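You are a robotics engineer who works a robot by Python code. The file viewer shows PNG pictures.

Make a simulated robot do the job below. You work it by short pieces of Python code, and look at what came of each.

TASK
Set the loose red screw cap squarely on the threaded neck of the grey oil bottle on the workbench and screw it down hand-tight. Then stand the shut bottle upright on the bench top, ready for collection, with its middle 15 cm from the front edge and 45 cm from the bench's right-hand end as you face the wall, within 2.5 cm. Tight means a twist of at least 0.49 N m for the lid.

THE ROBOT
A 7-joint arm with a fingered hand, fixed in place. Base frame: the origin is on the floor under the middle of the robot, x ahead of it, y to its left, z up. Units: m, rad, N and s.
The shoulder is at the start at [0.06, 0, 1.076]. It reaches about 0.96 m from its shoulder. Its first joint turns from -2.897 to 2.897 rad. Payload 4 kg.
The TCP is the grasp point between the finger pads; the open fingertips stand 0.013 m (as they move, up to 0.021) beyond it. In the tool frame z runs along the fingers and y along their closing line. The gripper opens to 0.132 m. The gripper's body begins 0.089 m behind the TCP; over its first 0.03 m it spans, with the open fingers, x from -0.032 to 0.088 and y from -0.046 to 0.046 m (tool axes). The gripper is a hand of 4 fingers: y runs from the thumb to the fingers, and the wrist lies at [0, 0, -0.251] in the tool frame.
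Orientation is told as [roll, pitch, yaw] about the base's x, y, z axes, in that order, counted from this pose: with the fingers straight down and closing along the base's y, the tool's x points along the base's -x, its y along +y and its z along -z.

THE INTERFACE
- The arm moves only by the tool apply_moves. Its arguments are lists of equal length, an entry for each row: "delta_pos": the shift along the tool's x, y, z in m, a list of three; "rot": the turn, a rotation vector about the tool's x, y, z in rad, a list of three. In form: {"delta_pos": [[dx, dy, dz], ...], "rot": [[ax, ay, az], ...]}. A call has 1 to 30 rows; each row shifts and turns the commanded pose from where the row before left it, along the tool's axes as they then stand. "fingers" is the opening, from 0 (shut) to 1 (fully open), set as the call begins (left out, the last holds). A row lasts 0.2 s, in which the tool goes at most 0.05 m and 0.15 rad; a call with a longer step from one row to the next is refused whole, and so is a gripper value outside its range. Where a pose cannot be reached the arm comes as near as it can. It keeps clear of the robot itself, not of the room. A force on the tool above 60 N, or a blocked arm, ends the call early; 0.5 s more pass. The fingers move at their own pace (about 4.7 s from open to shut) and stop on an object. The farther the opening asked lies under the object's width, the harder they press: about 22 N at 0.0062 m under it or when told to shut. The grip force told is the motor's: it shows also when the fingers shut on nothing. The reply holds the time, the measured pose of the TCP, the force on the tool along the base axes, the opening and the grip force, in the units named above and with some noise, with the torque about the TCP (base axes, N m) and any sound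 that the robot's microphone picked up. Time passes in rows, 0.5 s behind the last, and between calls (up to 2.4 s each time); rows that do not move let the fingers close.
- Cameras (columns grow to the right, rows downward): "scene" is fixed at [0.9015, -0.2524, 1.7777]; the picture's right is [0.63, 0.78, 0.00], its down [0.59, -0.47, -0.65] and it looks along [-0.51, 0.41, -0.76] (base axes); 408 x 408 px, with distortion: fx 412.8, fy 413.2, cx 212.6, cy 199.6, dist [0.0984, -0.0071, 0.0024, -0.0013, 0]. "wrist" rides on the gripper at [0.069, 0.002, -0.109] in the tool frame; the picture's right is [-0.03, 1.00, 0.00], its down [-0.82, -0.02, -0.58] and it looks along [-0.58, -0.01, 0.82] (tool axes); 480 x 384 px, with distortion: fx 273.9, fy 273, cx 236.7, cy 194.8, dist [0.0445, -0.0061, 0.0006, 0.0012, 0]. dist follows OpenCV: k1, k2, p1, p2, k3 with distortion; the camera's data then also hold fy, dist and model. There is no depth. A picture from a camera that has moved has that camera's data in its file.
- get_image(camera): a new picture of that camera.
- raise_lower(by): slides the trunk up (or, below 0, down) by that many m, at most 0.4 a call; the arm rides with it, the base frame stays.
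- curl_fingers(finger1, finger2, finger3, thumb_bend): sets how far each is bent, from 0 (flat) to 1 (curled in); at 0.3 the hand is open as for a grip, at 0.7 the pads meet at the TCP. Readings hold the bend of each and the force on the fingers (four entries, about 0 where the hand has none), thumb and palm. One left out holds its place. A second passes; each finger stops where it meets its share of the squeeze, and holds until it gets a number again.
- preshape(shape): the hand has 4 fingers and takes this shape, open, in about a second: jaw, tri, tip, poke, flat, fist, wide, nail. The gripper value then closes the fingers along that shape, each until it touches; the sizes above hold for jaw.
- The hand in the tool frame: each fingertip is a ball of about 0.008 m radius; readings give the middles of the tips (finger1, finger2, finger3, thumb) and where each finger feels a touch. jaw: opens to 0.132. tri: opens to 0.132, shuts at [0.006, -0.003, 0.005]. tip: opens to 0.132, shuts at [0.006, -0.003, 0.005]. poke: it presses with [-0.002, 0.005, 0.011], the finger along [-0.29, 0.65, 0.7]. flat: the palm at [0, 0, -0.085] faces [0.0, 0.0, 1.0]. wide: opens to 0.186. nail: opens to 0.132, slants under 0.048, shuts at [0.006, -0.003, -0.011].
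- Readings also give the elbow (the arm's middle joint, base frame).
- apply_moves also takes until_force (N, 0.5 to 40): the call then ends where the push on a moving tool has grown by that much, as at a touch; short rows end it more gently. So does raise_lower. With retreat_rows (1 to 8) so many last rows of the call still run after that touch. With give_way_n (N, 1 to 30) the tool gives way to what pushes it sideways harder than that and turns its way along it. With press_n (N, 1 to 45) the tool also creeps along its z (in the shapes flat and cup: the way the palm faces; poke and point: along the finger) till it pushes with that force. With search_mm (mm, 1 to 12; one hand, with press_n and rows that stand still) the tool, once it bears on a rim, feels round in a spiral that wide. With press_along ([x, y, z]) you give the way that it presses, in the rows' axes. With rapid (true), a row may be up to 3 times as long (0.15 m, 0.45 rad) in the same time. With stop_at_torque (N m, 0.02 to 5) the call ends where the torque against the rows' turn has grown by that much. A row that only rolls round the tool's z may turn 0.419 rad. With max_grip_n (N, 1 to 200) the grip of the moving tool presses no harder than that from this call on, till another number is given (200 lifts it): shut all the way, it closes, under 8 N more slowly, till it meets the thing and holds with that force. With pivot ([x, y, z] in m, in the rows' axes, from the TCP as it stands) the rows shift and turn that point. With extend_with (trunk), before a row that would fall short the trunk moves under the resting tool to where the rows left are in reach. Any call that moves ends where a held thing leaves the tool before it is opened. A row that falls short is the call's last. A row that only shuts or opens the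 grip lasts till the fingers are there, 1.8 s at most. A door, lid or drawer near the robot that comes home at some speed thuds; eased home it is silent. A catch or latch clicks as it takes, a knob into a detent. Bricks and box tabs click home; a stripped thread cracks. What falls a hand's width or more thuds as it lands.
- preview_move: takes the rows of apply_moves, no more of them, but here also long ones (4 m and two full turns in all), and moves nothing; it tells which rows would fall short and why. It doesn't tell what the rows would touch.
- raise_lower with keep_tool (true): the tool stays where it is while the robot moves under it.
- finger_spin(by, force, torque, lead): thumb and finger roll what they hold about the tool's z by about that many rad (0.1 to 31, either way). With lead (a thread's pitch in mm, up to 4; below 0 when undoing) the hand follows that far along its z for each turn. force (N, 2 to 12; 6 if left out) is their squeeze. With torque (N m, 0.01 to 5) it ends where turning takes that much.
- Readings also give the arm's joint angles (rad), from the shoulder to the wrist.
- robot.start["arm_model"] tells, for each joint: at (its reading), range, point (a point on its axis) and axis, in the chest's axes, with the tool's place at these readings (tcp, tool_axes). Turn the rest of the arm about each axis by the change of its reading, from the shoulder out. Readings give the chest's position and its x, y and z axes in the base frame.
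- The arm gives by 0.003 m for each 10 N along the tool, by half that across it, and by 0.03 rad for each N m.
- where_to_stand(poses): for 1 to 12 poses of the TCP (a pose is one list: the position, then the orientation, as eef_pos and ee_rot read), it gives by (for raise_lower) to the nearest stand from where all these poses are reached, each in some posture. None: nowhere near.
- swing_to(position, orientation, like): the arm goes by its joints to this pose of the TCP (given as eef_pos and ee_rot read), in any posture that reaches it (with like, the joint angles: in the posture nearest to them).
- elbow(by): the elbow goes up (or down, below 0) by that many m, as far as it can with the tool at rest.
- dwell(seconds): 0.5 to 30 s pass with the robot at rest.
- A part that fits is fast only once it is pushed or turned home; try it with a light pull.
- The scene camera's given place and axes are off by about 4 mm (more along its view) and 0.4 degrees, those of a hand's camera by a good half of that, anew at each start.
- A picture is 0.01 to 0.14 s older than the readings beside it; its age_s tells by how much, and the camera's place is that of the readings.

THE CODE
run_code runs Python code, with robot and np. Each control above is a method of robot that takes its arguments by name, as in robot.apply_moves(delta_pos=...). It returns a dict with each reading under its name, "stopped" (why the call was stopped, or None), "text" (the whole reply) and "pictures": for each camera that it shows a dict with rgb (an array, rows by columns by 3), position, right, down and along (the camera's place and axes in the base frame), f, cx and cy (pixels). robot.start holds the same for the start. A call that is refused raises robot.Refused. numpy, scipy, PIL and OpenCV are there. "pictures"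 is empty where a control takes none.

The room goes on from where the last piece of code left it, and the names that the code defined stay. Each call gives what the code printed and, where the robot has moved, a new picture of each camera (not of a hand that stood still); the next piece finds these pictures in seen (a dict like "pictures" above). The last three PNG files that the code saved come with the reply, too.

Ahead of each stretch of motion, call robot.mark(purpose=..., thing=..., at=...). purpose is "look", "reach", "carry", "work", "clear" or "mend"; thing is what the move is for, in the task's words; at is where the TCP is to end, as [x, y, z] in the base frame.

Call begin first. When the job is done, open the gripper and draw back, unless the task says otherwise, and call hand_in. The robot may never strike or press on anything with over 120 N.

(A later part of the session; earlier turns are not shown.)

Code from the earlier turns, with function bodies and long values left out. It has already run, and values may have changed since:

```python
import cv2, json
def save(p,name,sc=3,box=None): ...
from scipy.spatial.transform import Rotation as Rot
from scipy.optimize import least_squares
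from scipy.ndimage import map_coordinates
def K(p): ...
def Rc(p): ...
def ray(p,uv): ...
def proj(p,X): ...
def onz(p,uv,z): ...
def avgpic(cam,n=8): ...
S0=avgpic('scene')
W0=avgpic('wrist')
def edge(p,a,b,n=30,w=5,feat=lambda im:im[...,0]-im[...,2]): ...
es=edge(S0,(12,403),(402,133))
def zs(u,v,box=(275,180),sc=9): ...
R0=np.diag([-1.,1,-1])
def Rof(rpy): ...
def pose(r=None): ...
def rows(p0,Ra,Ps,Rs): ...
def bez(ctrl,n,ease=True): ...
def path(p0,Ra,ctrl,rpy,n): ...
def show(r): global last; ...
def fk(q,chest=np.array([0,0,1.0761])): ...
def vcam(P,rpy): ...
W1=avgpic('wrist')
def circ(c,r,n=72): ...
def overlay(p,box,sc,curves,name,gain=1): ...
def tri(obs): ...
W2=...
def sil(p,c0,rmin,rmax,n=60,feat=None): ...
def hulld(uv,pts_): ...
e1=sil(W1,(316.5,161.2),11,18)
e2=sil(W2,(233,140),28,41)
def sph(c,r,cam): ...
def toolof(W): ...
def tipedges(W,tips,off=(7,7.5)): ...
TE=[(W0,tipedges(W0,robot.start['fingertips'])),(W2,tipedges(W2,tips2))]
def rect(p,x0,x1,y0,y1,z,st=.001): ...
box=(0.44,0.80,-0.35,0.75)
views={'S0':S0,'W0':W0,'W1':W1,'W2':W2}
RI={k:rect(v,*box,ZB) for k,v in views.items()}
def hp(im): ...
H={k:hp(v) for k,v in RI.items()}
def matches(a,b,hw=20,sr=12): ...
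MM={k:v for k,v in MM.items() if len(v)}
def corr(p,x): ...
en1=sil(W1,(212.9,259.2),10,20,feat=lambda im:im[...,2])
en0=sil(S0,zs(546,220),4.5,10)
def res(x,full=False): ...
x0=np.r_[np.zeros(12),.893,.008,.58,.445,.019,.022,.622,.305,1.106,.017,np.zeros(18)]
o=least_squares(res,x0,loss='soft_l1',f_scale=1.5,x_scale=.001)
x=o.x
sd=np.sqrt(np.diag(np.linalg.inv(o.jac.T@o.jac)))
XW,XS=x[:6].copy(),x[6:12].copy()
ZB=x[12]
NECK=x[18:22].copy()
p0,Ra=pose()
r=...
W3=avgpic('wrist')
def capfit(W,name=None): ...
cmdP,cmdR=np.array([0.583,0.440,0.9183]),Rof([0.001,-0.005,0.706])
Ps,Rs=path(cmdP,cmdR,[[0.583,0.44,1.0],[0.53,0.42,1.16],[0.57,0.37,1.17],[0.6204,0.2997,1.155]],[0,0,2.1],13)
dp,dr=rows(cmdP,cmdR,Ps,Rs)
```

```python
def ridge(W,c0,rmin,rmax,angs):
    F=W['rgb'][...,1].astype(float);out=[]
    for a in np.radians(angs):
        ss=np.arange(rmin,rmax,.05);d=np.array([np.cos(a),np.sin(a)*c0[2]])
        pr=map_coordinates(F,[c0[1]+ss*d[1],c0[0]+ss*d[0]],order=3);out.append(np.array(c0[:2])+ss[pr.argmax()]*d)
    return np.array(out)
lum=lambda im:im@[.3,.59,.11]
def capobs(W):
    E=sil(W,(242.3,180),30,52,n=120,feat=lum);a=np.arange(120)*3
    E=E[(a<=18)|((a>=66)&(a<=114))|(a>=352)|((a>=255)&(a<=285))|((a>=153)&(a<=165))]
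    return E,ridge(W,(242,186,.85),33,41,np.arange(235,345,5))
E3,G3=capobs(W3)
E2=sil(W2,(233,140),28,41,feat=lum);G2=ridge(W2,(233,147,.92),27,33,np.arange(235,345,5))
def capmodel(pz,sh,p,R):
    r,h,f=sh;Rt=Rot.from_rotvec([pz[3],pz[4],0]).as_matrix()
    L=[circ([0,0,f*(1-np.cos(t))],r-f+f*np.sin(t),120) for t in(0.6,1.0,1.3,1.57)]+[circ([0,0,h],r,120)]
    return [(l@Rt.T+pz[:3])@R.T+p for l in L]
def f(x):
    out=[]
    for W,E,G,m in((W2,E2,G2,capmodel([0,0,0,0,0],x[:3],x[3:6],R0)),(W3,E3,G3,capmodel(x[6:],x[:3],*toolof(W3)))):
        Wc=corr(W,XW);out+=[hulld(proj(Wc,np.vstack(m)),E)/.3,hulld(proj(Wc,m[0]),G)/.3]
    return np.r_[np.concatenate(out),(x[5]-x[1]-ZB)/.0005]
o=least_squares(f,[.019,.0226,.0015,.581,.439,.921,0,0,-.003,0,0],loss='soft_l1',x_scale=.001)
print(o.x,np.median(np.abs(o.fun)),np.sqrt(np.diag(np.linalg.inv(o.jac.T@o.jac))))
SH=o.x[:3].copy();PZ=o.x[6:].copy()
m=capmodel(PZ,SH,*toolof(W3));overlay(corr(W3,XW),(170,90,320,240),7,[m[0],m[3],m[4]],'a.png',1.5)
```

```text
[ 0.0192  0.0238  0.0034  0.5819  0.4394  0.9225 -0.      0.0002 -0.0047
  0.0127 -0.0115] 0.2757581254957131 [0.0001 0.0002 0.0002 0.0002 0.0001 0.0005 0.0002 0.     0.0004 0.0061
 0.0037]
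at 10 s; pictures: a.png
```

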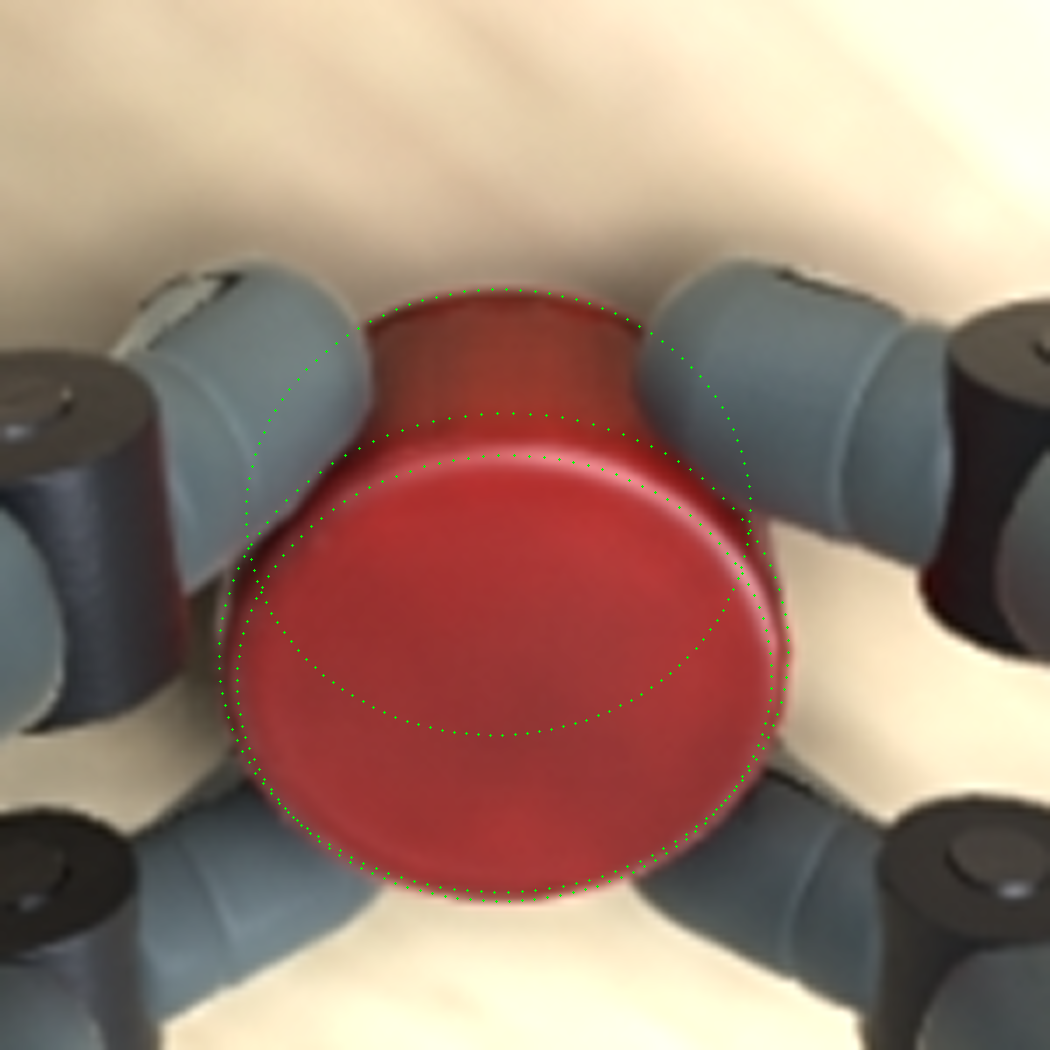

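```python
def go(Ps,Rs,**kw):
    global cmdP,cmdR
    dp,dr=rows(cmdP,cmdR,Ps,Rs)
    r=robot.apply_moves(delta_pos=dp,rot=dr,**kw);show(r)
    cmdP,cmdR=np.array(Ps[-1]),Rs[-1];return r
robot.mark(purpose='carry',thing='red screw cap',at=[0.6205,0.2998,1.115])
Ps,_=bez([cmdP,[0.583,0.44,1.0],[0.535,0.42,1.15],[0.57,0.37,1.165],[0.6205,0.2998,1.148]],14)
w=np.array([0,.02,.05,.09,.12,.135,.135,.135,.135,.135,.125,.11,.075,.035]);w=np.cumsum(w)/w.sum()
rv=Rot.from_matrix(Rof([0,0,2.0])@cmdR.T).as_rotvec()
Rs=[Rot.from_rotvec(rv*k).as_matrix()@cmdR for k in w]
go(Ps,Rs)
W4=avgpic('wrist');S4=avgpic('scene')
m=capmodel(PZ,SH,*toolof(W4));overlay(corr(W4,XW),(150,60,330,240),6,[m[0],m[4],circ(NECK[:3],.017)],'a.png',1.5)
overlay(corr(S4,XS),(300,160,380,240),12,[m[0],m[4],circ(NECK[:3],.017)],'b.png',1.2)
```

```text
t: 13.2
eef_pos: [0.6208, 0.2998, 1.1468]
ee_rot: [-0.001, -0.001, 1.999]
wrist_force: [0.4, -0.1, -1.4]
ft_torque: [-0.06, 0.0, -0.04]
opening: 0.0208
finger_force: 15.2
shape: jaw
bend: [0.65, 0.65, 0.66, 0.64]
finger forces: [14.8, 13.4, 13.9, 0.1, 12.9, 0.0]
fingertips: [[0.018, 0.0176, 0.0039], [-0.0177, 0.0161, 0.0038], [-0.0176, -0.0161, 0.0038], [0.0192, -0.0159, 0.0041]]
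touch: [[0.015, 0.0125, 0.0036], [-0.015, 0.0133, 0.0034], [-0.0153, -0.012, 0.0045], [0.016, -0.0117, 0.0039]]
joint angles: [-0.194, 0.991, 1.0, 0.698, -0.789, 1.698, -2.8]
elbow: [0.3683, 0.0946, 1.3295]
joints allow a turn about the tool's z of: [6.109, -0.175]
trunk travel left (down, up): [-0.589, 0.001]
chest position: [0.0006, 0.0007, 1.1439]
chest axes: [[1.0, 0.0, -0.0003], [0.0, 1.0, -0.0002], [0.0003, 0.0002, 1.0]]
at 13 s; pictures: scene, wrist, a.png, b.png
```

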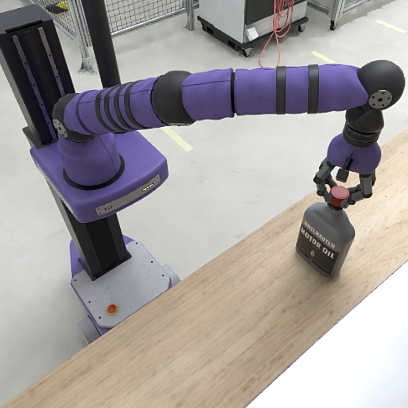

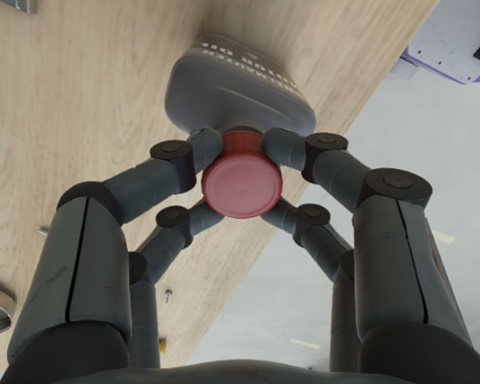

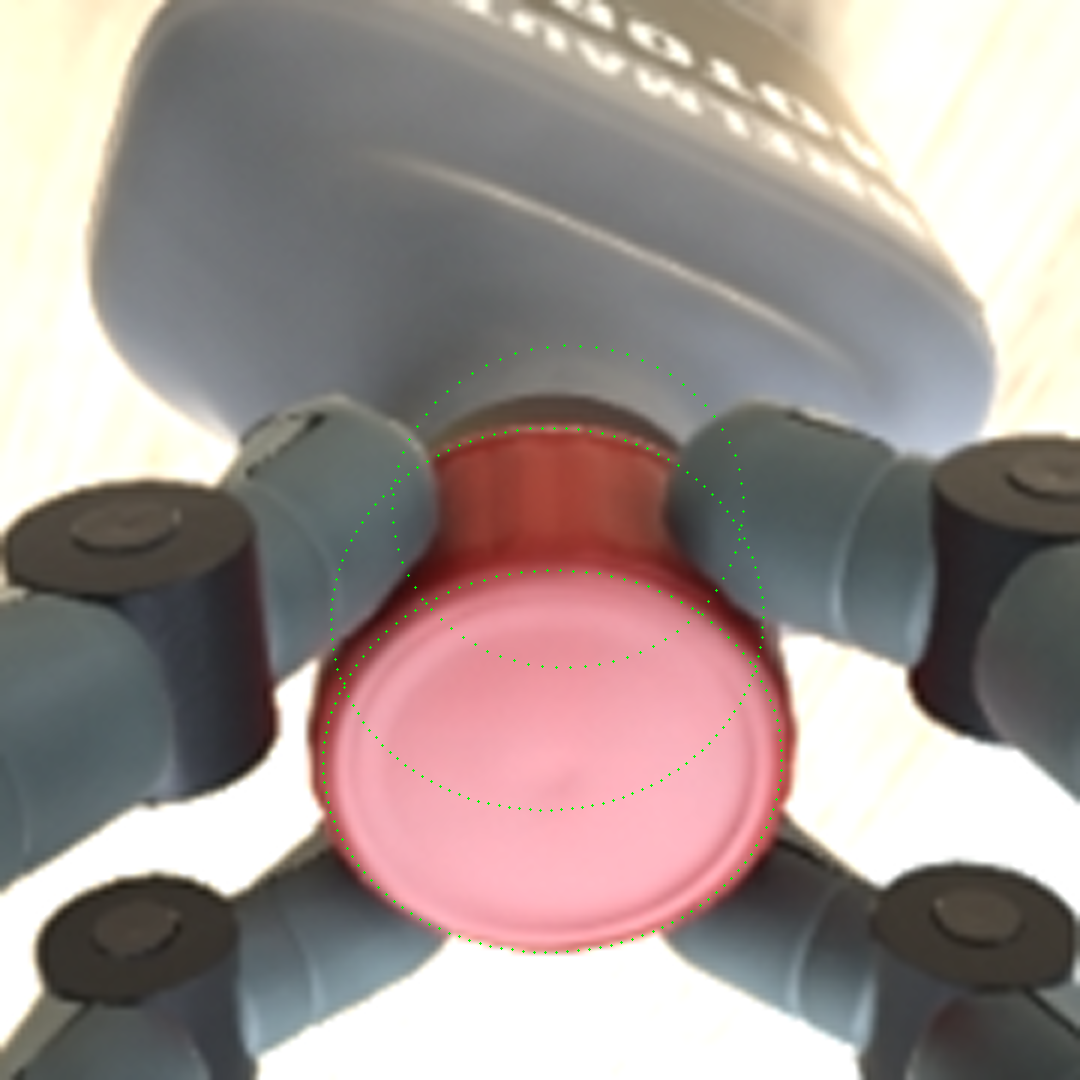

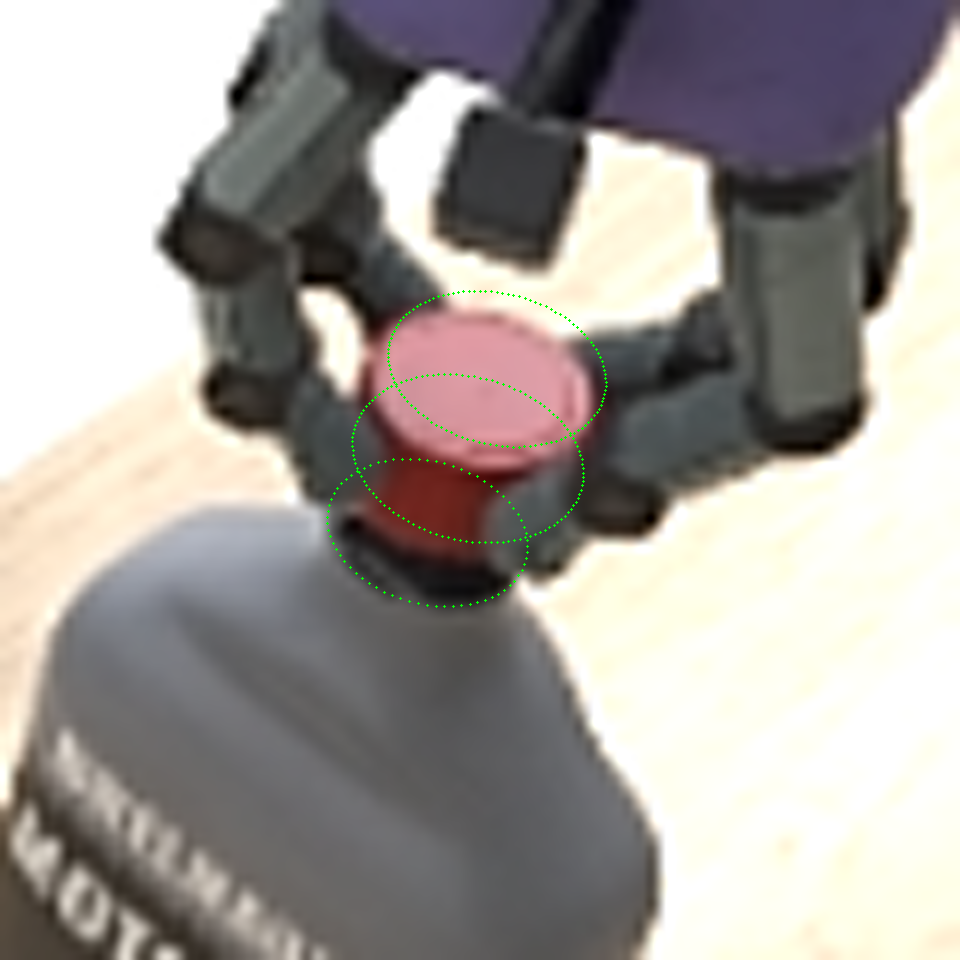

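```python
views={'S0':S0,'W0':W0,'W1':W1,'W2':W2,'W3':W3,'W4':W4}
box=(0.44,0.95,-0.35,0.80)
RI={k:rect(v,*box,.899) for k,v in views.items()};H={k:hp(v) for k,v in RI.items()}
def matches(a,b,hw=20,sr=16):
    A,B=H[a],H[b];out=[]
    for i in range(hw+sr+18,A.shape[0]-hw-sr,20):
        for j in range(hw+sr,A.shape[1]-hw-sr,20):
            t=A[i-hw:i+hw+1,j-hw:j+hw+1];w=B[i-hw-sr:i+hw+sr+1,j-hw-sr:j+hw+sr+1]
            if np.abs(t).max()>14 or t.std()<.5: continue
            m=cv2.matchTemplate(w,t,cv2.TM_CCOEFF_NORMED);u,v=np.unravel_index(m.argmax(),m.shape)
            if m.max()<.85 or min(u,v)<1 or max(u,v)>2*sr-1: continue
            if np.abs(w[u:u+2*hw+1,v:v+2*hw+1]).max()>14: continue
            cv=m[u,v-1]-2*m[u,v]+m[u,v+1]
            if cv>-.02: continue
            du=.5*(m[u-1,v]-m[u+1,v])/(m[u-1,v]-2*m[u,v]+m[u+1,v]);dv=.5*(m[u,v-1]-m[u,v+1])/cv
            Xa=[box[0]+i*.001,box[2]+j*.001,.899];Xb=[Xa[0]+(u+du-sr)*.001,Xa[1]+(v+dv-sr)*.001,.899]
            out.append(np.r_[proj(views[a],Xa)[0],proj(views[b],Xb)[0]])
    return np.array(out)
import itertools
MM={k:matches(*k) for k in itertools.combinations(views,2)};print({k:len(v) for k,v in MM.items()});MM={k:v for k,v in MM.items() if len(v)>4}
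rim4=edge(W4,(226,128.5),(258,128.5),n=17,w=3.2,feat=lambda im:im[...,2])
ecS=sil(S4,(339.5,191.8),4,11,n=36,feat=lambda im:-im[...,1]);a=np.arange(36)*10;ecS=ecS[(a<=240)|(a>=330)]
def res(x,full=False):
    xw,xs=x[:6],x[6:12];zb,rt=x[12:14];n=x[14:18]
    V={k:corr(v,xs if k[0]=='S' else xw+x[18+6*int(k[1]):24+6*int(k[1])]) for k,v in views.items()}
    out={}
    for (a,b),m in MM.items(): out[a+b]=((onz(V[a],m[:,:2],zb)-onz(V[b],m[:,2:],zb))[:,:2]/[.0003,.0005]).ravel()
    t=[]
    for W,te in TE:
        Wc=corr(W,xw)
        for c,E in te: t+=list((np.linalg.norm(np.cross(ray(Wc,E),c-Wc['position']),axis=1)-rt)/.001)
    out['tips']=np.array(t)
    X=circ(n[:3],n[3],120)
    out['neck']=np.r_[hulld(proj(V['W1'],X),en1),hulld(proj(V['S0'],X),en0)]/.5
    out['rim4']=hulld(proj(V['W4'],X),rim4)/.5
    # true tool pose at W4 and the held cap
    A=corr(W4,XW);B=V['W4'];M=Rc(B)@np.linalg.inv(Rc(A));p,R=toolof(W4)
    pt,Rt=B['position']+M@(p-A['position']),M@R
    out['capS']=hulld(proj(V['S0'],capmodel(PZ,SH,pt,Rt)[0]),ecS)/.5
    out['prior']=np.r_[xw/([.0025]*3+[.004]*3),xs/[.004,.004,.007,.007,.007,.007],x[18:]/(([.0015]*3+[.003]*3)*5)]
    return (out,pt,Rt) if full else np.concatenate(list(out.values()))
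x0=np.r_[XW,XS,ZB,.008,NECK,np.zeros(30)]
o=least_squares(res,x0,loss='soft_l1',f_scale=1.5,x_scale=.001);x=o.x
print(x[:6],x[6:12],x[12:14],x[14:18]);print(x[18:].reshape(5,6))
out,pt,Rt=res(x,True);print({k:round(float(np.median(np.abs(v))),2) for k,v in out.items()})
print('tool true',pt,Rot.from_matrix(Rt@R0).as_euler('xyz'),'neck-tool',x[14:17]-pt,'in tool',Rt.T@(x[14:17]-pt))
print(rim4,out['rim4'],out['capS'])
```

```text
code10:23: RuntimeWarning: overflow encountered in cast
  uv=proj(p,np.c_[Xg.ravel(),Yg.ravel(),np.full(Xg.size,z)]).reshape(*Xg.shape,2).astype(np.float32)
{('S0', 'W0'): 90, ('S0', 'W1'): 112, ('S0', 'W2'): 5, ('S0', 'W3'): 3, ('S0', 'W4'): 48, ('W0', 'W1'): 9, ('W0', 'W2'): 0, ('W0', 'W3'): 0, ('W0', 'W4'): 0, ('W1', 'W2'): 46, ('W1', 'W3'): 18, ('W1', 'W4'): 51, ('W2', 'W3'): 21, ('W2', 'W4'): 1, ('W3', 'W4'): 0}
[-0.0037 -0.0019 -0.0017 -0.0031 -0.0039 -0.0015] [-0.002   0.0008  0.0001  0.0024 -0.0008 -0.0001] [0.8993 0.008 ] [0.6199 0.301  1.1103 0.0169]
[[ 0.0011 -0.0003  0.0013 -0.0025  0.0007 -0.0007]
 [ 0.0013  0.0017  0.0007  0.0009 -0.0022 -0.0012]
 [ 0.0007 -0.0006 -0.0007 -0.0003  0.0006 -0.0016]
 [ 0.0002  0.0006 -0.0006  0.0005  0.0022  0.0018]
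 [ 0.0017 -0.0028 -0.0013 -0.0011 -0.0021 -0.0014]]
{'S0W0': 0.28, 'S0W1': 0.32, 'S0W2': 0.21, 'S0W4': 0.2, 'W0W1': 0.33, 'W1W2': 0.24, 'W1W3': 0.42, 'W1W4': 0.2, 'W2W3': 0.2, 'tips': 0.5, 'neck': 0.27, 'rim4': 0.5, 'capS': 0.39, 'prior': 0.47}
tool true [0.621  0.2994 1.1466] [-0.0022 -0.0026  2.002 ] neck-tool [-0.0011  0.0016 -0.0363] in tool [-0.0018  0.0004  0.0363]
[[226.  129.4]
 [228.  128.4]
 [230.  127.5]
 [232.  126.7]
 [234.  126.4]
 [236.  125.6]
 [238.  125.5]
 [240.  131.7]
 [242.  131.7]
 [244.  131.7]
 [246.  125.5]
 [248.  125.7]
 [250.  126.5]
 [252.  127. ]
 [254.  127.6]
 [256.  128.6]
 [258.  129.7]] [  0.4552   0.3586   0.3857   0.5325   0.0194   0.735    0.3281 -12.3886
 -12.4938 -12.3128   0.4555   0.7244   0.0887   0.299    0.605    0.496
   0.5242] [-0.062  -0.0886  0.3103  0.4587 -0.1189 -0.3472  0.3387  0.6713  0.7147
  0.9281  0.8353  0.1286  0.4098  0.4792  0.8163  0.7612  0.5484  0.3714
  0.0072 -0.6089 -1.3639  0.3292  0.0193  0.3002 -0.5088 -3.3582 -0.0339
  0.1989]
at 13 s; pictures: none, as the robot has not moved
```

```python
EE={'W0':([0.3799,-0.1644,1.2832],[0.001,0,0.001]),'W1':([0.4846,0.2891,1.1798],[-0.003,0.001,0.297]),'W2':([0.5776,0.4441,0.9543],[0.001,0.004,0.697]),'W3':([0.583,0.44,0.9183],[0,-0.007,0.705]),'W4':([0.6208,0.2998,1.1468],[-0.001,-0.001,1.999])}
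for k,(e,rr) in EE.items():
    p,R=toolof(views[k]);print(k,p-e,Rot.from_matrix(R@Rof(rr).T).as_rotvec(),Rof(rr).T@(views[k]['position']-e))
print([robot.get_image(camera='wrist')['pictures']['wrist']['position'] for _ in range(3)],seen['wrist']['position'])
p,R=toolof(W4);Wc=corr(W4,XW);g=np.abs(out['rim4'])<3
for dz in(.033,.0363,.039):
    oo=least_squares(lambda y:hulld(proj(Wc,circ(p+R@[y[0],y[1],dz],.0169,120)),rim4[g]),[0,0],x_scale=.001);print(dz,oo.x)
```

```text
W0 [0. 0. 0.] [0. 0. 0.] [ 0.069   0.0041 -0.1093]
W1 [-0.0009 -0.0004 -0.0004] [ 0.0005 -0.0017  0.0033] [ 0.0702  0.0038 -0.1087]
W2 [0.0028 0.0002 0.001 ] [ 0.0023 -0.0019  0.0029] [ 0.0671  0.0022 -0.1101]
W3 [-0.0005 -0.001   0.0004] [0.0025 0.0004 0.005 ] [ 0.0702  0.003  -0.1096]
W4 [0.0005 0.0028 0.0006] [0.0015 0.0006 0.0014] [ 0.0668  0.0024 -0.1098]
[array([0.6463, 0.2379, 1.2565]), array([0.6463, 0.2379, 1.2565]), array([0.6463, 0.2379, 1.2565])] [0.6463 0.2379 1.2565]
0.033 [-0.0004  0.0005]
0.0363 [-0.0017  0.0005]
0.039 [-0.0027  0.0005]
at 13 s; pictures: none, as the robot has not moved
```

```python
def fixw(W,e,rr):
    c=vcam(e,rr);c['rgb']=W['rgb'];return c
for k,(e,rr) in EE.items(): views[k]=fixw(views[k],e,rr)
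W4=views['W4'];rim4=rim4[g]
res_old=res
def res2(x):
    return np.r_[res_old(x),x[18:]/(([.0004]*3+[.0012]*3)*5)]
o=least_squares(res2,np.r_[x[:18],np.zeros(30)],loss='soft_l1',f_scale=1.5,x_scale=.001);x=o.x
print(x[:6],x[6:12],x[12:14],x[14:18]);print(x[18:].reshape(5,6))
out,pt,Rt=res(x,True);print({k:round(float(np.median(np.abs(v))),2) for k,v in out.items()})
print('tool true',pt,'neck-tool',x[14:17]-pt,'in tool',Rt.T@(x[14:17]-pt))
XW2,XS2,ZB,NECK=x[:6].copy(),x[6:12].copy(),x[12],x[14:18].copy()
print(onz(corr(S0,XS2),es[::5],ZB));print(onz(corr(W0,XW2+x[18:24]),[(52.3,105.5),(62.5,131.5),(139,316)],ZB))
```

```text
[-0.0036 -0.0022 -0.002  -0.0052 -0.0037 -0.0041] [-0.0025  0.0007 -0.0017  0.0023 -0.0014 -0.0004] [0.8988 0.0079] [0.6195 0.3007 1.1102 0.0169]
[[ 0.     -0.0001  0.0003 -0.     -0.0002  0.0013]
 [ 0.0006  0.0001  0.      0.0012 -0.0003 -0.0016]
 [-0.0003  0.0012  0.0001 -0.001   0.0005 -0.0012]
 [ 0.0004 -0.0004 -0.0002  0.      0.0019  0.0007]
 [ 0.0003 -0.0004 -0.0004 -0.0004 -0.0008 -0.0002]]
{'S0W0': 0.27, 'S0W1': 0.34, 'S0W2': 0.22, 'S0W4': 0.2, 'W0W1': 0.35, 'W1W2': 0.23, 'W1W3': 0.4, 'W1W4': 0.23, 'W2W3': 0.12, 'tips': 0.49, 'neck': 0.25, 'rim4': 0.19, 'capS': 0.49, 'prior': 0.25}
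tool true [0.6207 0.299  1.1469] neck-tool [-0.0012  0.0016 -0.0367] in tool [-0.0019  0.0005  0.0367]
[[ 0.4577 -0.4022  0.8988]
 [ 0.4578 -0.2663  0.8988]
 [ 0.4574 -0.1029  0.8988]
 [ 0.4581  0.0939  0.8988]
 [ 0.4581  0.3302  0.8988]
 [ 0.458   0.612   0.8988]]
[[ 0.4575 -0.497   0.8988]
 [ 0.5058 -0.4988  0.8988]
 [ 1.1282 -0.4988  0.8988]]
at 13 s; pictures: none, as the robot has not moved
```

```python
robot.mark(purpose='carry',thing='red screw cap',at=[0.6196,0.3011,1.113])
xy=cmdP[:2]+[-0.0012,0.0013]
Ps=[np.r_[xy,z] for z in(1.143,1.138,1.134,1.131,1.128,1.125,1.122,1.119,1.116,1.1135,1.111,1.1085,1.106)]
r=go(Ps,[cmdR]*len(Ps),until_force=5)
W5=avgpic('wrist');S5=avgpic('scene')
save(np.clip(W5['rgb']*1.3,0,255),'a.png',6,(150,60,330,240));save(S5,'b.png',9,(280,170,380,285))
```

```text
t: 15.3
eef_pos: [0.6187, 0.3014, 1.1246]
ee_rot: [-0.001, 0.001, 1.999]
wrist_force: [-0.4, 0.1, 1.1]
ft_torque: [0.01, 0.02, 0.06]
opening: 0.0208
finger_force: 21.9
shape: jaw
bend: [0.65, 0.66, 0.66, 0.64]
finger forces: [21.0, 20.2, 19.6, 0.0, 20.9, 0.1]
fingertips: [[0.018, 0.0176, 0.0039], [-0.0177, 0.0161, 0.0038], [-0.0176, -0.0161, 0.0038], [0.0183, -0.0145, 0.004]]
touch: [[0.0157, 0.0129, 0.0039], [-0.0149, 0.011, 0.0038], [-0.0148, -0.0119, 0.0037], [0.0164, -0.0122, 0.0045]]
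joint angles: [-0.164, 0.993, 0.997, 0.787, -0.782, 1.632, -2.766]
elbow: [0.3718, 0.0831, 1.3283]
joints allow a turn about the tool's z of: [6.109, -0.175]
trunk travel left (down, up): [-0.589, 0.001]
chest position: [0.0005, 0.0006, 1.1438]
chest axes: [[1.0, 0.0, -0.0001], [0.0, 1.0, -0.0001], [0.0001, 0.0001, 1.0]]
stopped in row 8: the force on the tool changed by as much as was asked; the commanded pose now lies on the row's line, as far along as the tool got
at 15 s; pictures: scene, wrist, a.png, b.png
```

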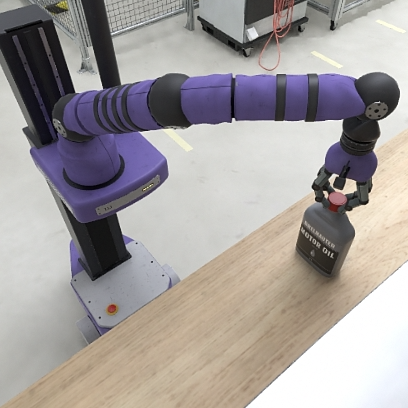

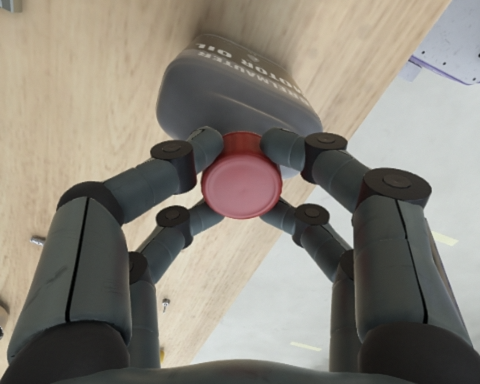

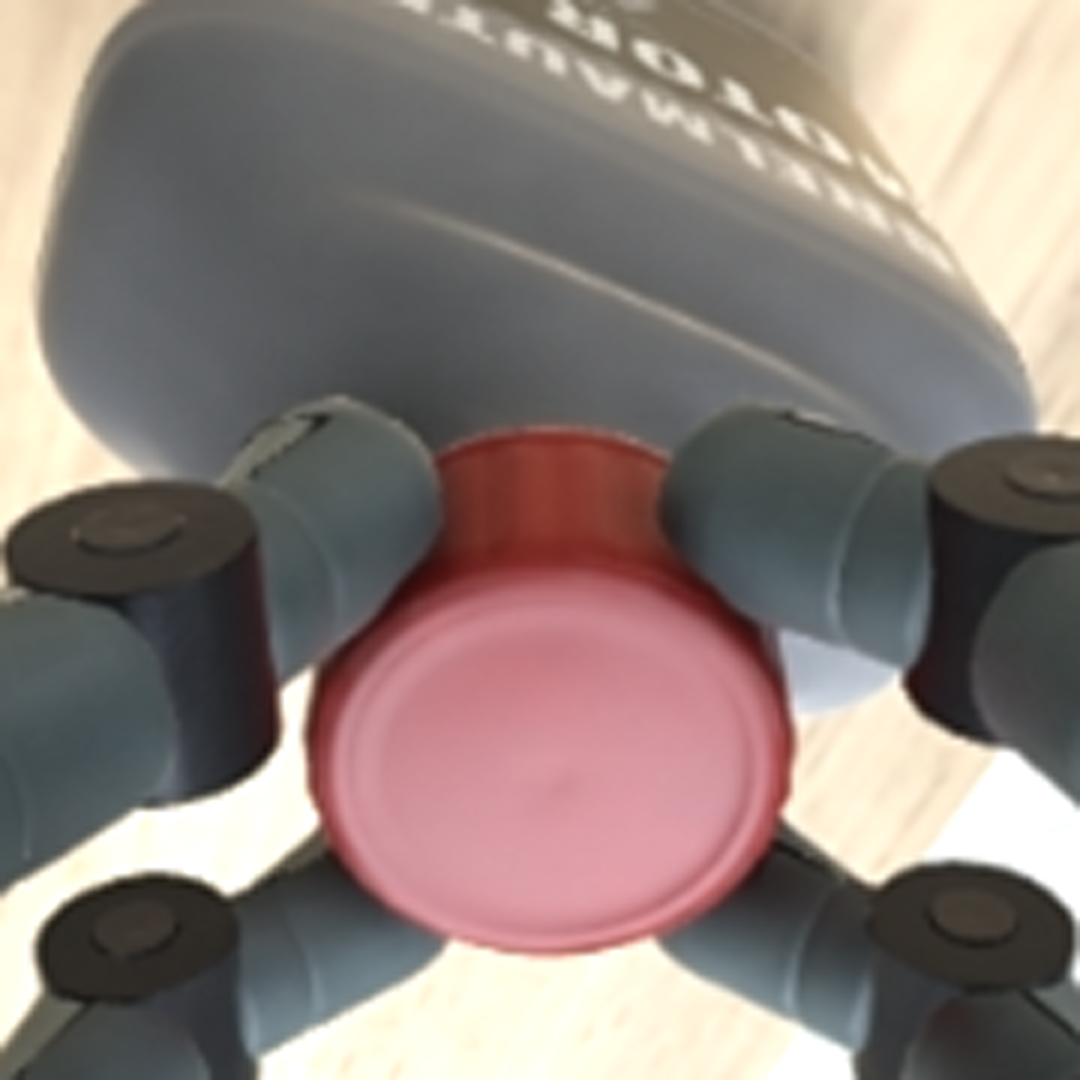

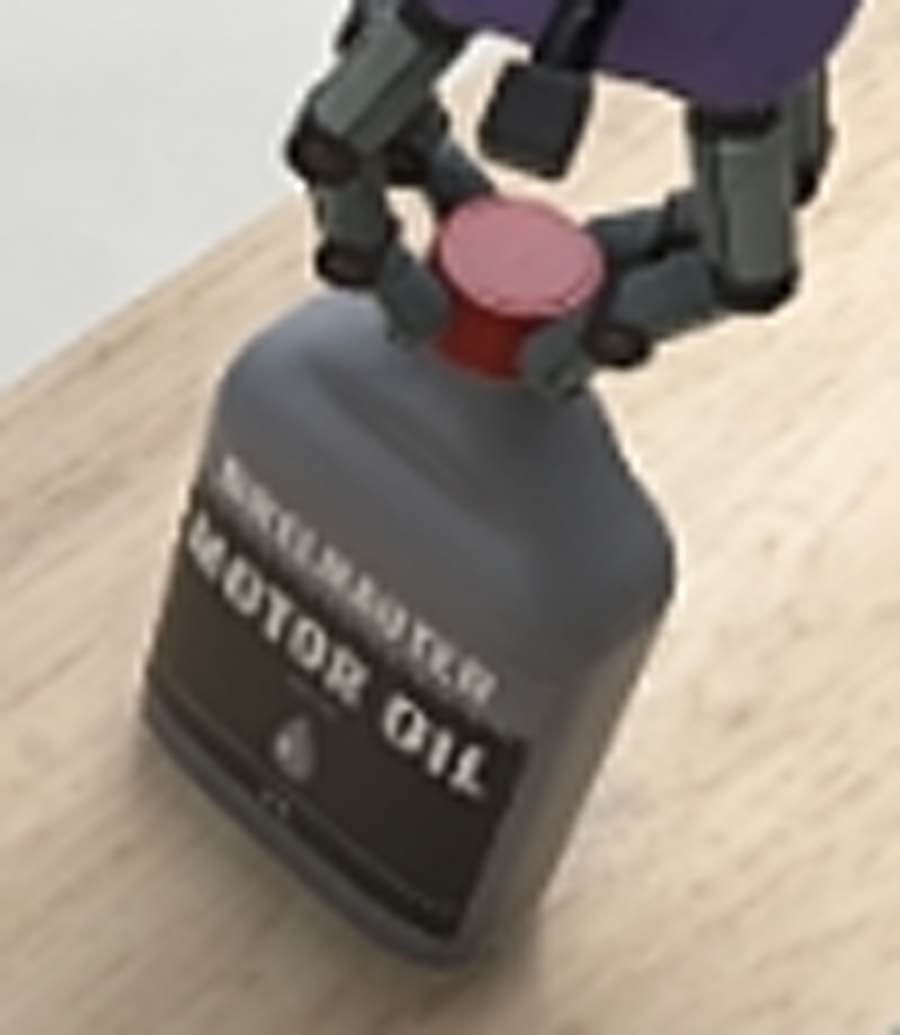

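```python
robot.mark(purpose='work',thing='red screw cap',at=[0.619,0.3013,1.121])
rot=[[0,0,a] for a in [0.15,0.25]+[0.3]*9]
r=robot.apply_moves(delta_pos=[[0,0,0]]*len(rot),rot=rot,press_n=10,stop_at_torque=0.2);show(r)
W6=avgpic('wrist');S6=avgpic('scene')
save(np.clip(W6['rgb']*1.3,0,255),'a.png',6,(150,60,330,240));save(S6,'b.png',9,(280,170,380,285))
```

```text
t: 18.1
eef_pos: [0.6173, 0.3018, 1.1221]
ee_rot: [0.006, -0.002, -1.1]
wrist_force: [1.0, -1.1, 8.8]
ft_torque: [-0.01, 0.03, 0.07]
opening: 0.0205
finger_force: 22.2
shape: jaw
bend: [0.66, 0.66, 0.66, 0.64]
finger forces: [23.0, 23.8, 23.0, 0.0, 23.4, 0.0]
fingertips: [[0.0178, 0.016, 0.0037], [-0.0177, 0.0161, 0.0038], [-0.0176, -0.0161, 0.0038], [0.0183, -0.0145, 0.004]]
touch: [[0.0157, 0.0134, 0.0037], [-0.0151, 0.0133, 0.0038], [-0.0163, -0.0111, 0.0041], [0.0154, -0.012, 0.0041]]
joint angles: [-0.33, 0.871, 0.433, 0.806, -0.33, 1.511, 0.168]
elbow: [0.3437, 0.1131, 1.3552]
joints allow a turn about the tool's z of: [3.142, -3.316]
trunk travel left (down, up): [-0.589, 0.001]
chest position: [0.0, 0.0003, 1.1439]
chest axes: [[1.0, 0.0, 0.0003], [0.0, 1.0, 0.0002], [-0.0003, -0.0002, 1.0]]
at 18 s; pictures: scene, wrist, a.png, b.png
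```

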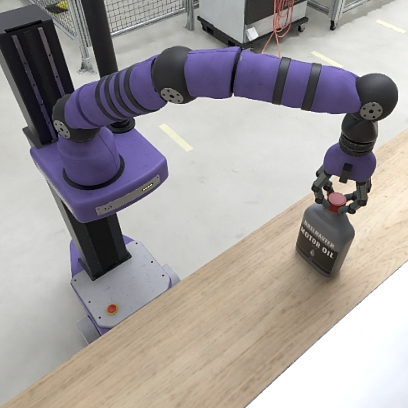

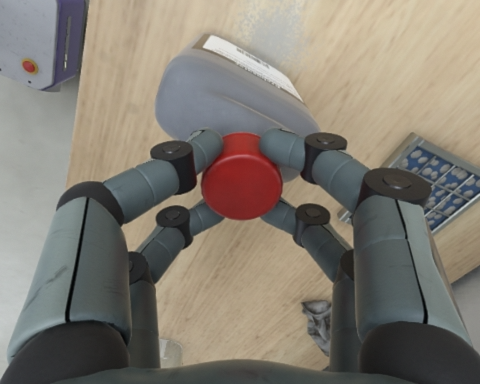

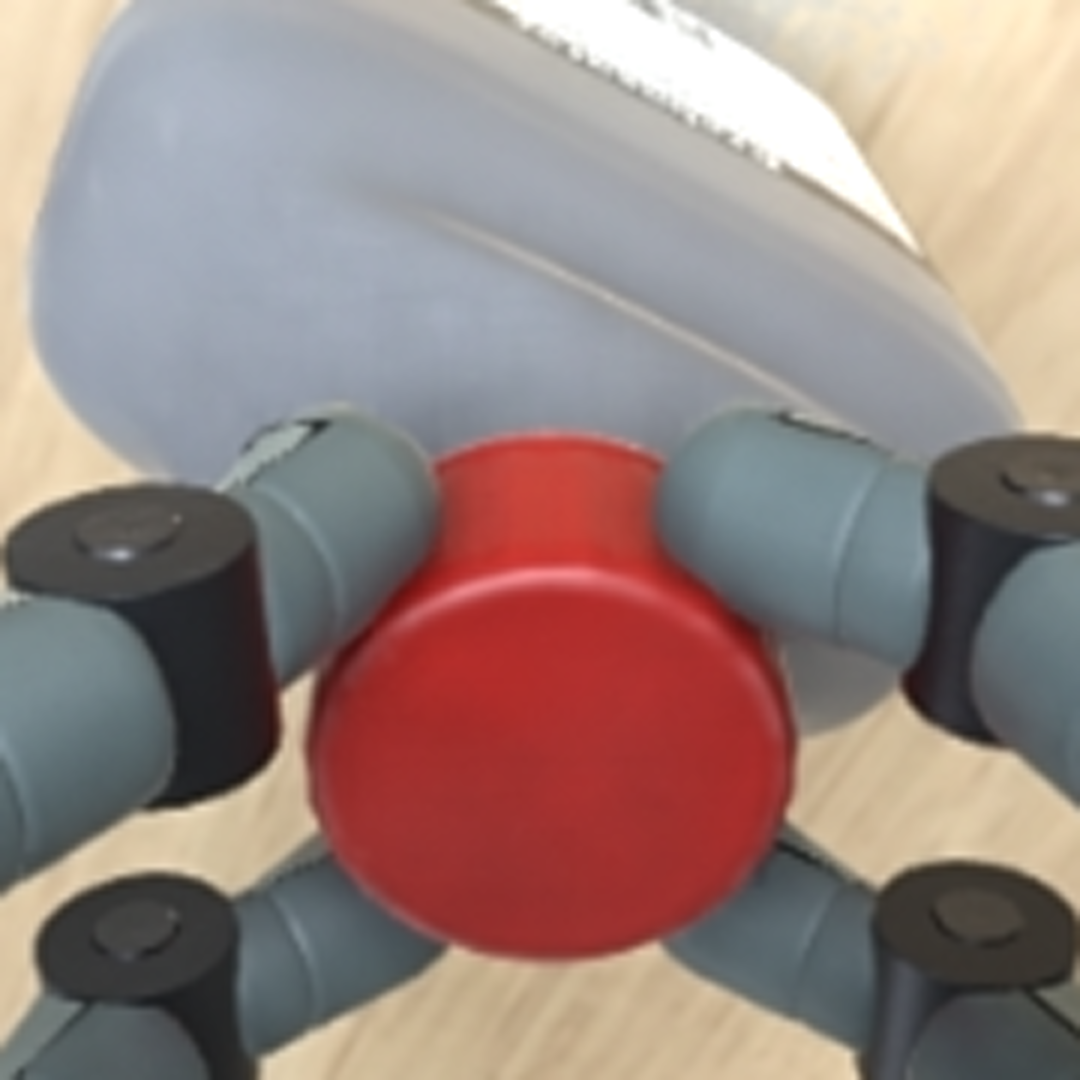

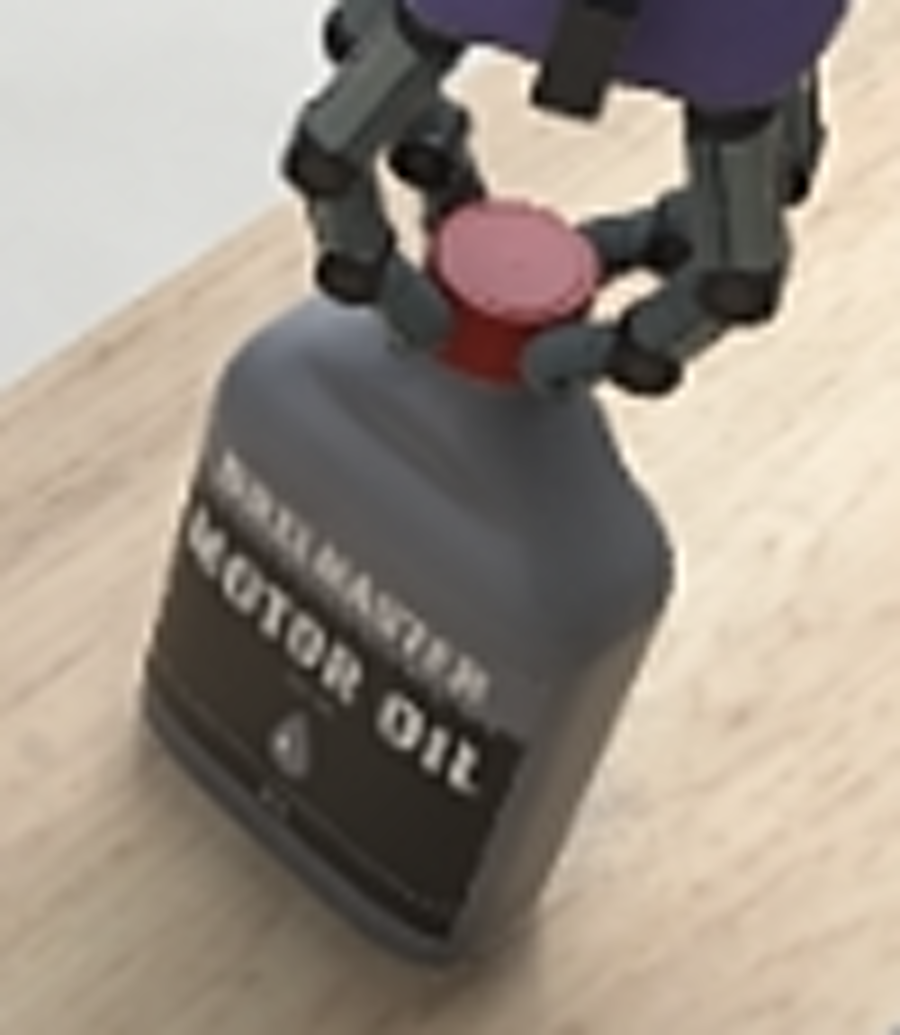

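```python
robot.mark(purpose='work',thing='red screw cap',at=[0.619,0.301,1.12])
rot=[[0,0,a] for a in [0.2]+[0.25]*8+[0.2]*3+[0.1]]
p,R=pose()
dp=[(R.T@[0.0012,-0.0007,0]).tolist()]+[[0,0,0]]*(len(rot)-1)
r=robot.apply_moves(delta_pos=dp,rot=rot,press_n=18,stop_at_torque=0.25);show(r)
W7=avgpic('wrist');S7=avgpic('scene')
save(np.clip(W7['rgb']*1.3,0,255),'a.png',6,(150,60,330,240));save(S7,'b.png',9,(280,170,380,285))
```

```text
t: 22.8
eef_pos: [0.6182, 0.3021, 1.1207]
ee_rot: [-0.005, 0.002, 2.296]
wrist_force: [-0.2, -1.2, 3.3]
ft_torque: [-0.01, 0.06, 0.06]
opening: 0.0205
finger_force: 21.9
shape: jaw
bend: [0.66, 0.66, 0.66, 0.64]
finger forces: [25.1, 24.0, 24.8, 0.0, 23.6, 0.0]
fingertips: [[0.0178, 0.016, 0.0037], [-0.0177, 0.0161, 0.0038], [-0.0181, -0.015, 0.0043], [0.0183, -0.0145, 0.004]]
touch: [[0.0143, 0.0133, 0.0046], [-0.0149, 0.0127, 0.0042], [-0.0148, -0.0122, 0.0041], [0.0154, -0.0128, 0.0038]]
joint angles: [-0.55, 0.848, -0.136, 0.801, 0.099, 1.491, 2.868]
elbow: [0.3197, 0.1548, 1.3594]
joints allow a turn about the tool's z of: [0.175, -6.283]
trunk travel left (down, up): [-0.589, 0.001]
chest position: [0.0001, 0.0004, 1.1436]
chest axes: [[1.0, 0.0, 0.0002], [0.0, 1.0, 0.0001], [-0.0002, -0.0001, 1.0]]
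stopped in row 13: the torque grew by the amount asked; the commanded pose is now the measured one
at 23 s; pictures: scene, wrist, a.png, b.png
```

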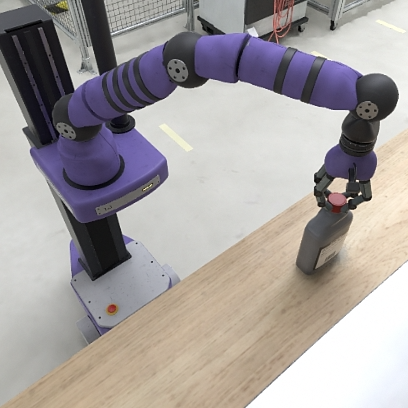

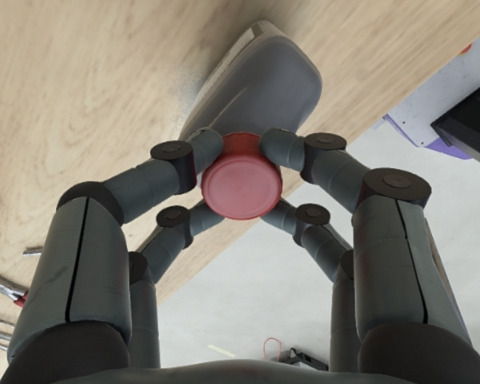

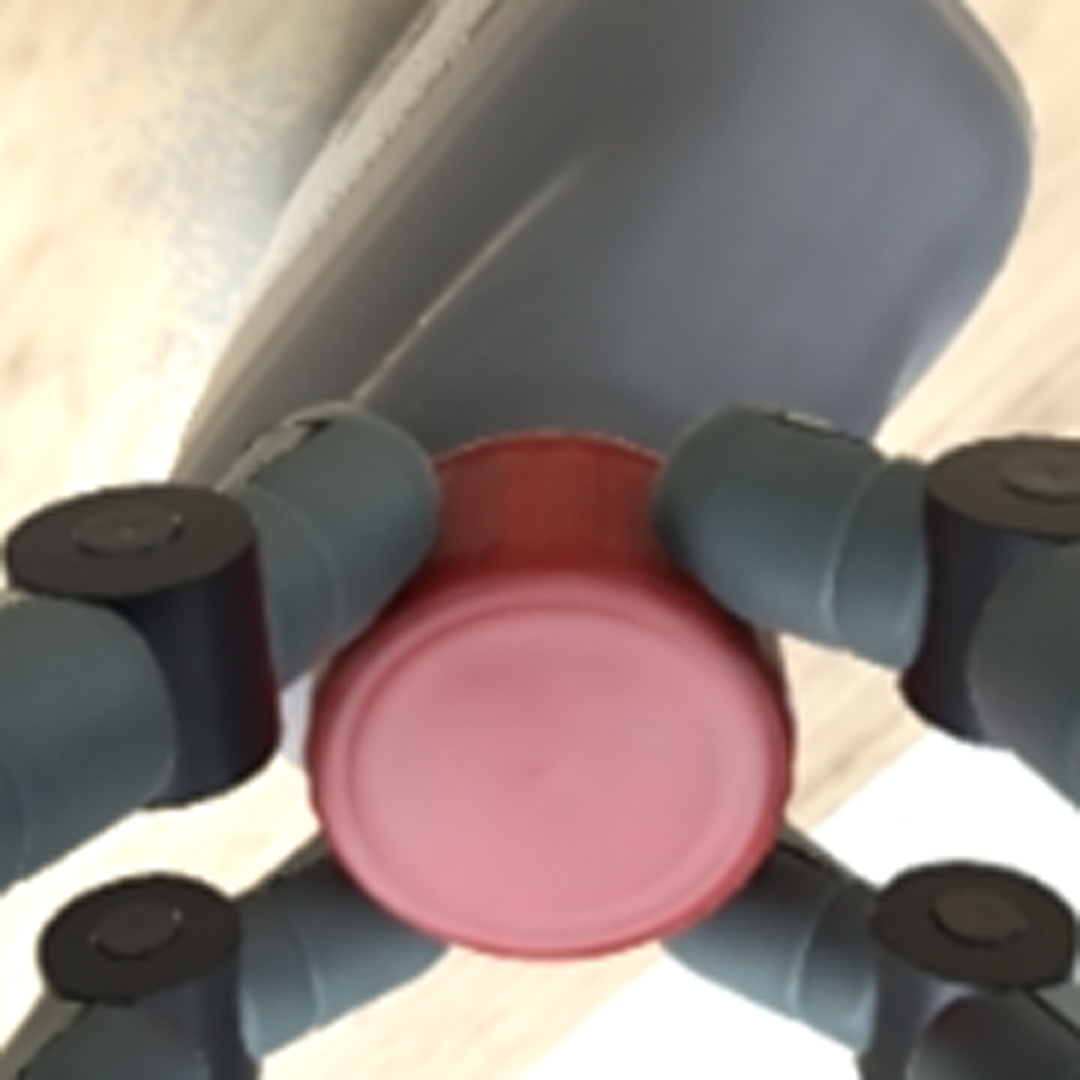

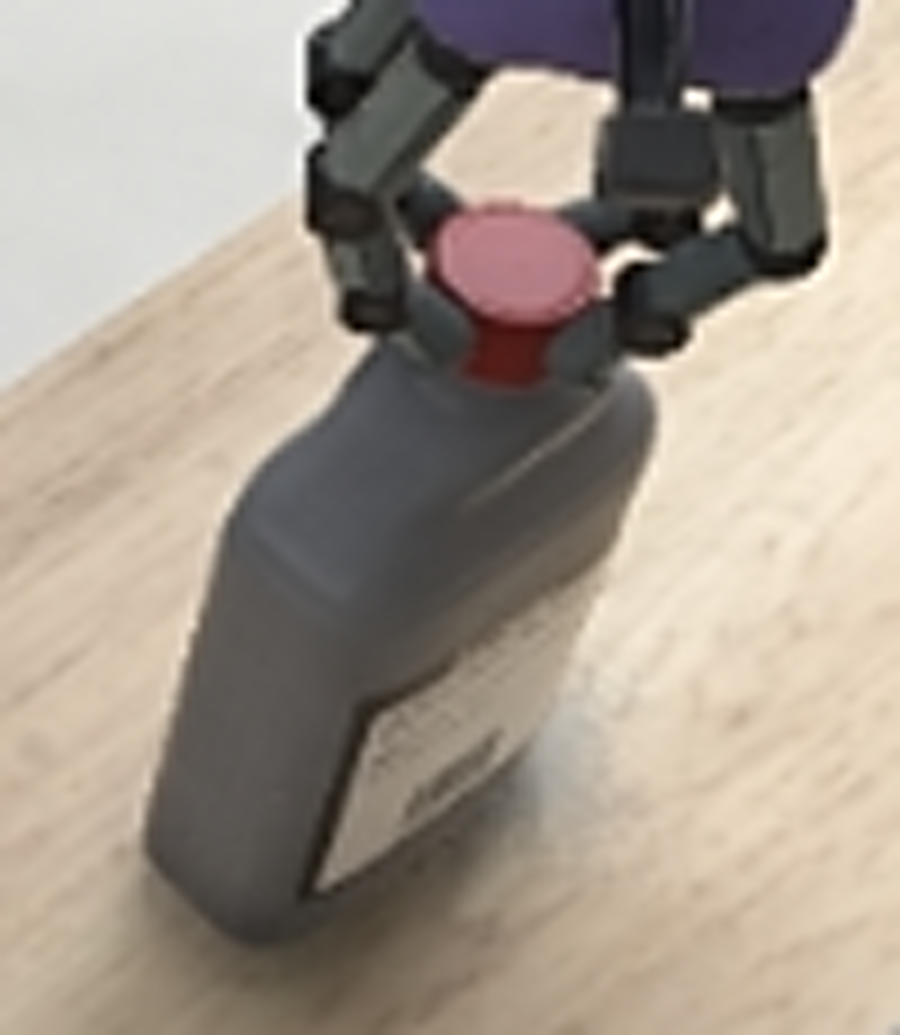

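```python
robot.mark(purpose='work',thing='red screw cap',at=[0.618,0.302,1.121])
rot=[[0,0,0]]+[[0,0,-a] for a in (0.2,0.39,0.39,0.39,0.2)]
r=robot.apply_moves(delta_pos=[[0,0,0]],rot=[[0,0,0]],fingers=0.29);show(r)
r=robot.apply_moves(delta_pos=[[0,0,0]]*5,rot=rot[1:]);show(r)
r=robot.apply_moves(delta_pos=[[0,0,0]],rot=[[0,0,0]],fingers=0.0);show(r)
W8=avgpic('wrist');S8=avgpic('scene')
save(np.clip(W8['rgb']*1.3,0,255),'a.png',6,(150,60,330,240));save(S8,'b.png',9,(280,170,380,285))
```

```text
t: 24.1
eef_pos: [0.6193, 0.3012, 1.1192]
ee_rot: [-0.005, 0.007, 2.295]
wrist_force: [-0.3, 0.9, 0.1]
mean force: [-0.61, -0.19, 2.35]
ft_torque: [0.01, 0.01, 0.03]
opening: 0.0386
finger_force: 0.0
shape: jaw
bend: [0.58, 0.58, 0.58, 0.58]
finger forces: [0.0, 0.0, 0.0, 0.0, 0.0, 0.0]
fingertips: [[0.0182, 0.0266, 0.0046], [-0.0181, 0.0274, 0.0052], [-0.0179, -0.0269, 0.005], [0.0186, -0.0279, 0.0052]]
joint angles: [-0.55, 0.85, -0.136, 0.805, 0.099, 1.487, 2.869]
elbow: [0.3197, 0.1548, 1.3594]
joints allow a turn about the tool's z of: [0.175, -6.283]
trunk travel left (down, up): [-0.589, 0.001]
chest position: [0.0006, 0.0006, 1.1438]
chest axes: [[1.0, 0.0, -0.0002], [0.0, 1.0, -0.0001], [0.0002, 0.0001, 1.0]]
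t: 25.5
eef_pos: [0.6194, 0.3012, 1.1192]
ee_rot: [0.005, 0.0, -2.416]
wrist_force: [-0.7, -0.5, 0.5]
ft_torque: [0.02, 0.0, -0.03]
opening: 0.0379
finger_force: 0.1
shape: jaw
bend: [0.58, 0.58, 0.58, 0.58]
finger forces: [0.0, 0.1, 0.1, 0.0, 0.1, 0.0]
fingertips: [[0.0182, 0.0266, 0.0046], [-0.0183, 0.0265, 0.0049], [-0.0179, -0.0269, 0.005], [0.0186, -0.0279, 0.0052]]
joint angles: [-0.447, 0.855, 0.127, 0.794, -0.101, 1.494, 1.382]
elbow: [0.3305, 0.1372, 1.3582]
joints allow a turn about the tool's z of: [1.745, -4.712]
trunk travel left (down, up): [-0.589, 0.001]
chest position: [0.0004, 0.0004, 1.1439]
chest axes: [[1.0, 0.0, -0.0001], [0.0, 1.0, 0.0001], [0.0001, -0.0001, 1.0]]
t: 27.9
eef_pos: [0.6207, 0.3012, 1.1185]
ee_rot: [0.005, -0.002, -2.418]
wrist_force: [-0.4, -1.1, -3.9]
mean force: [-0.32, -0.21, -0.32]
ft_torque: [-0.02, 0.04, 0.0]
opening: 0.0175
finger_force: 20.7
shape: jaw
bend: [0.67, 0.65, 0.64, 0.65]
finger forces: [15.8, 17.2, 14.9, 0.0, 14.7, 0.0]
fingertips: [[0.0174, 0.014, 0.0043], [-0.0186, 0.0158, 0.0041], [-0.0185, -0.0184, 0.0038], [0.0202, -0.0136, 0.0048]]
touch: [[0.0149, 0.0104, 0.0044], [-0.0149, 0.0128, 0.0052], [-0.0132, -0.0146, 0.0045], [0.0155, -0.0108, 0.0044]]
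joint angles: [-0.449, 0.859, 0.126, 0.789, -0.099, 1.497, 1.386]
elbow: [0.3347, 0.1374, 1.3564]
joints allow a turn about the tool's z of: [1.745, -4.712]
trunk travel left (down, up): [-0.589, 0.001]
chest position: [0.0008, 0.0007, 1.1438]
chest axes: [[1.0, 0.0, -0.0005], [0.0, 1.0, -0.0002], [0.0005, 0.0002, 1.0]]
at 28 s; pictures: scene, wrist, a.png, b.png
```

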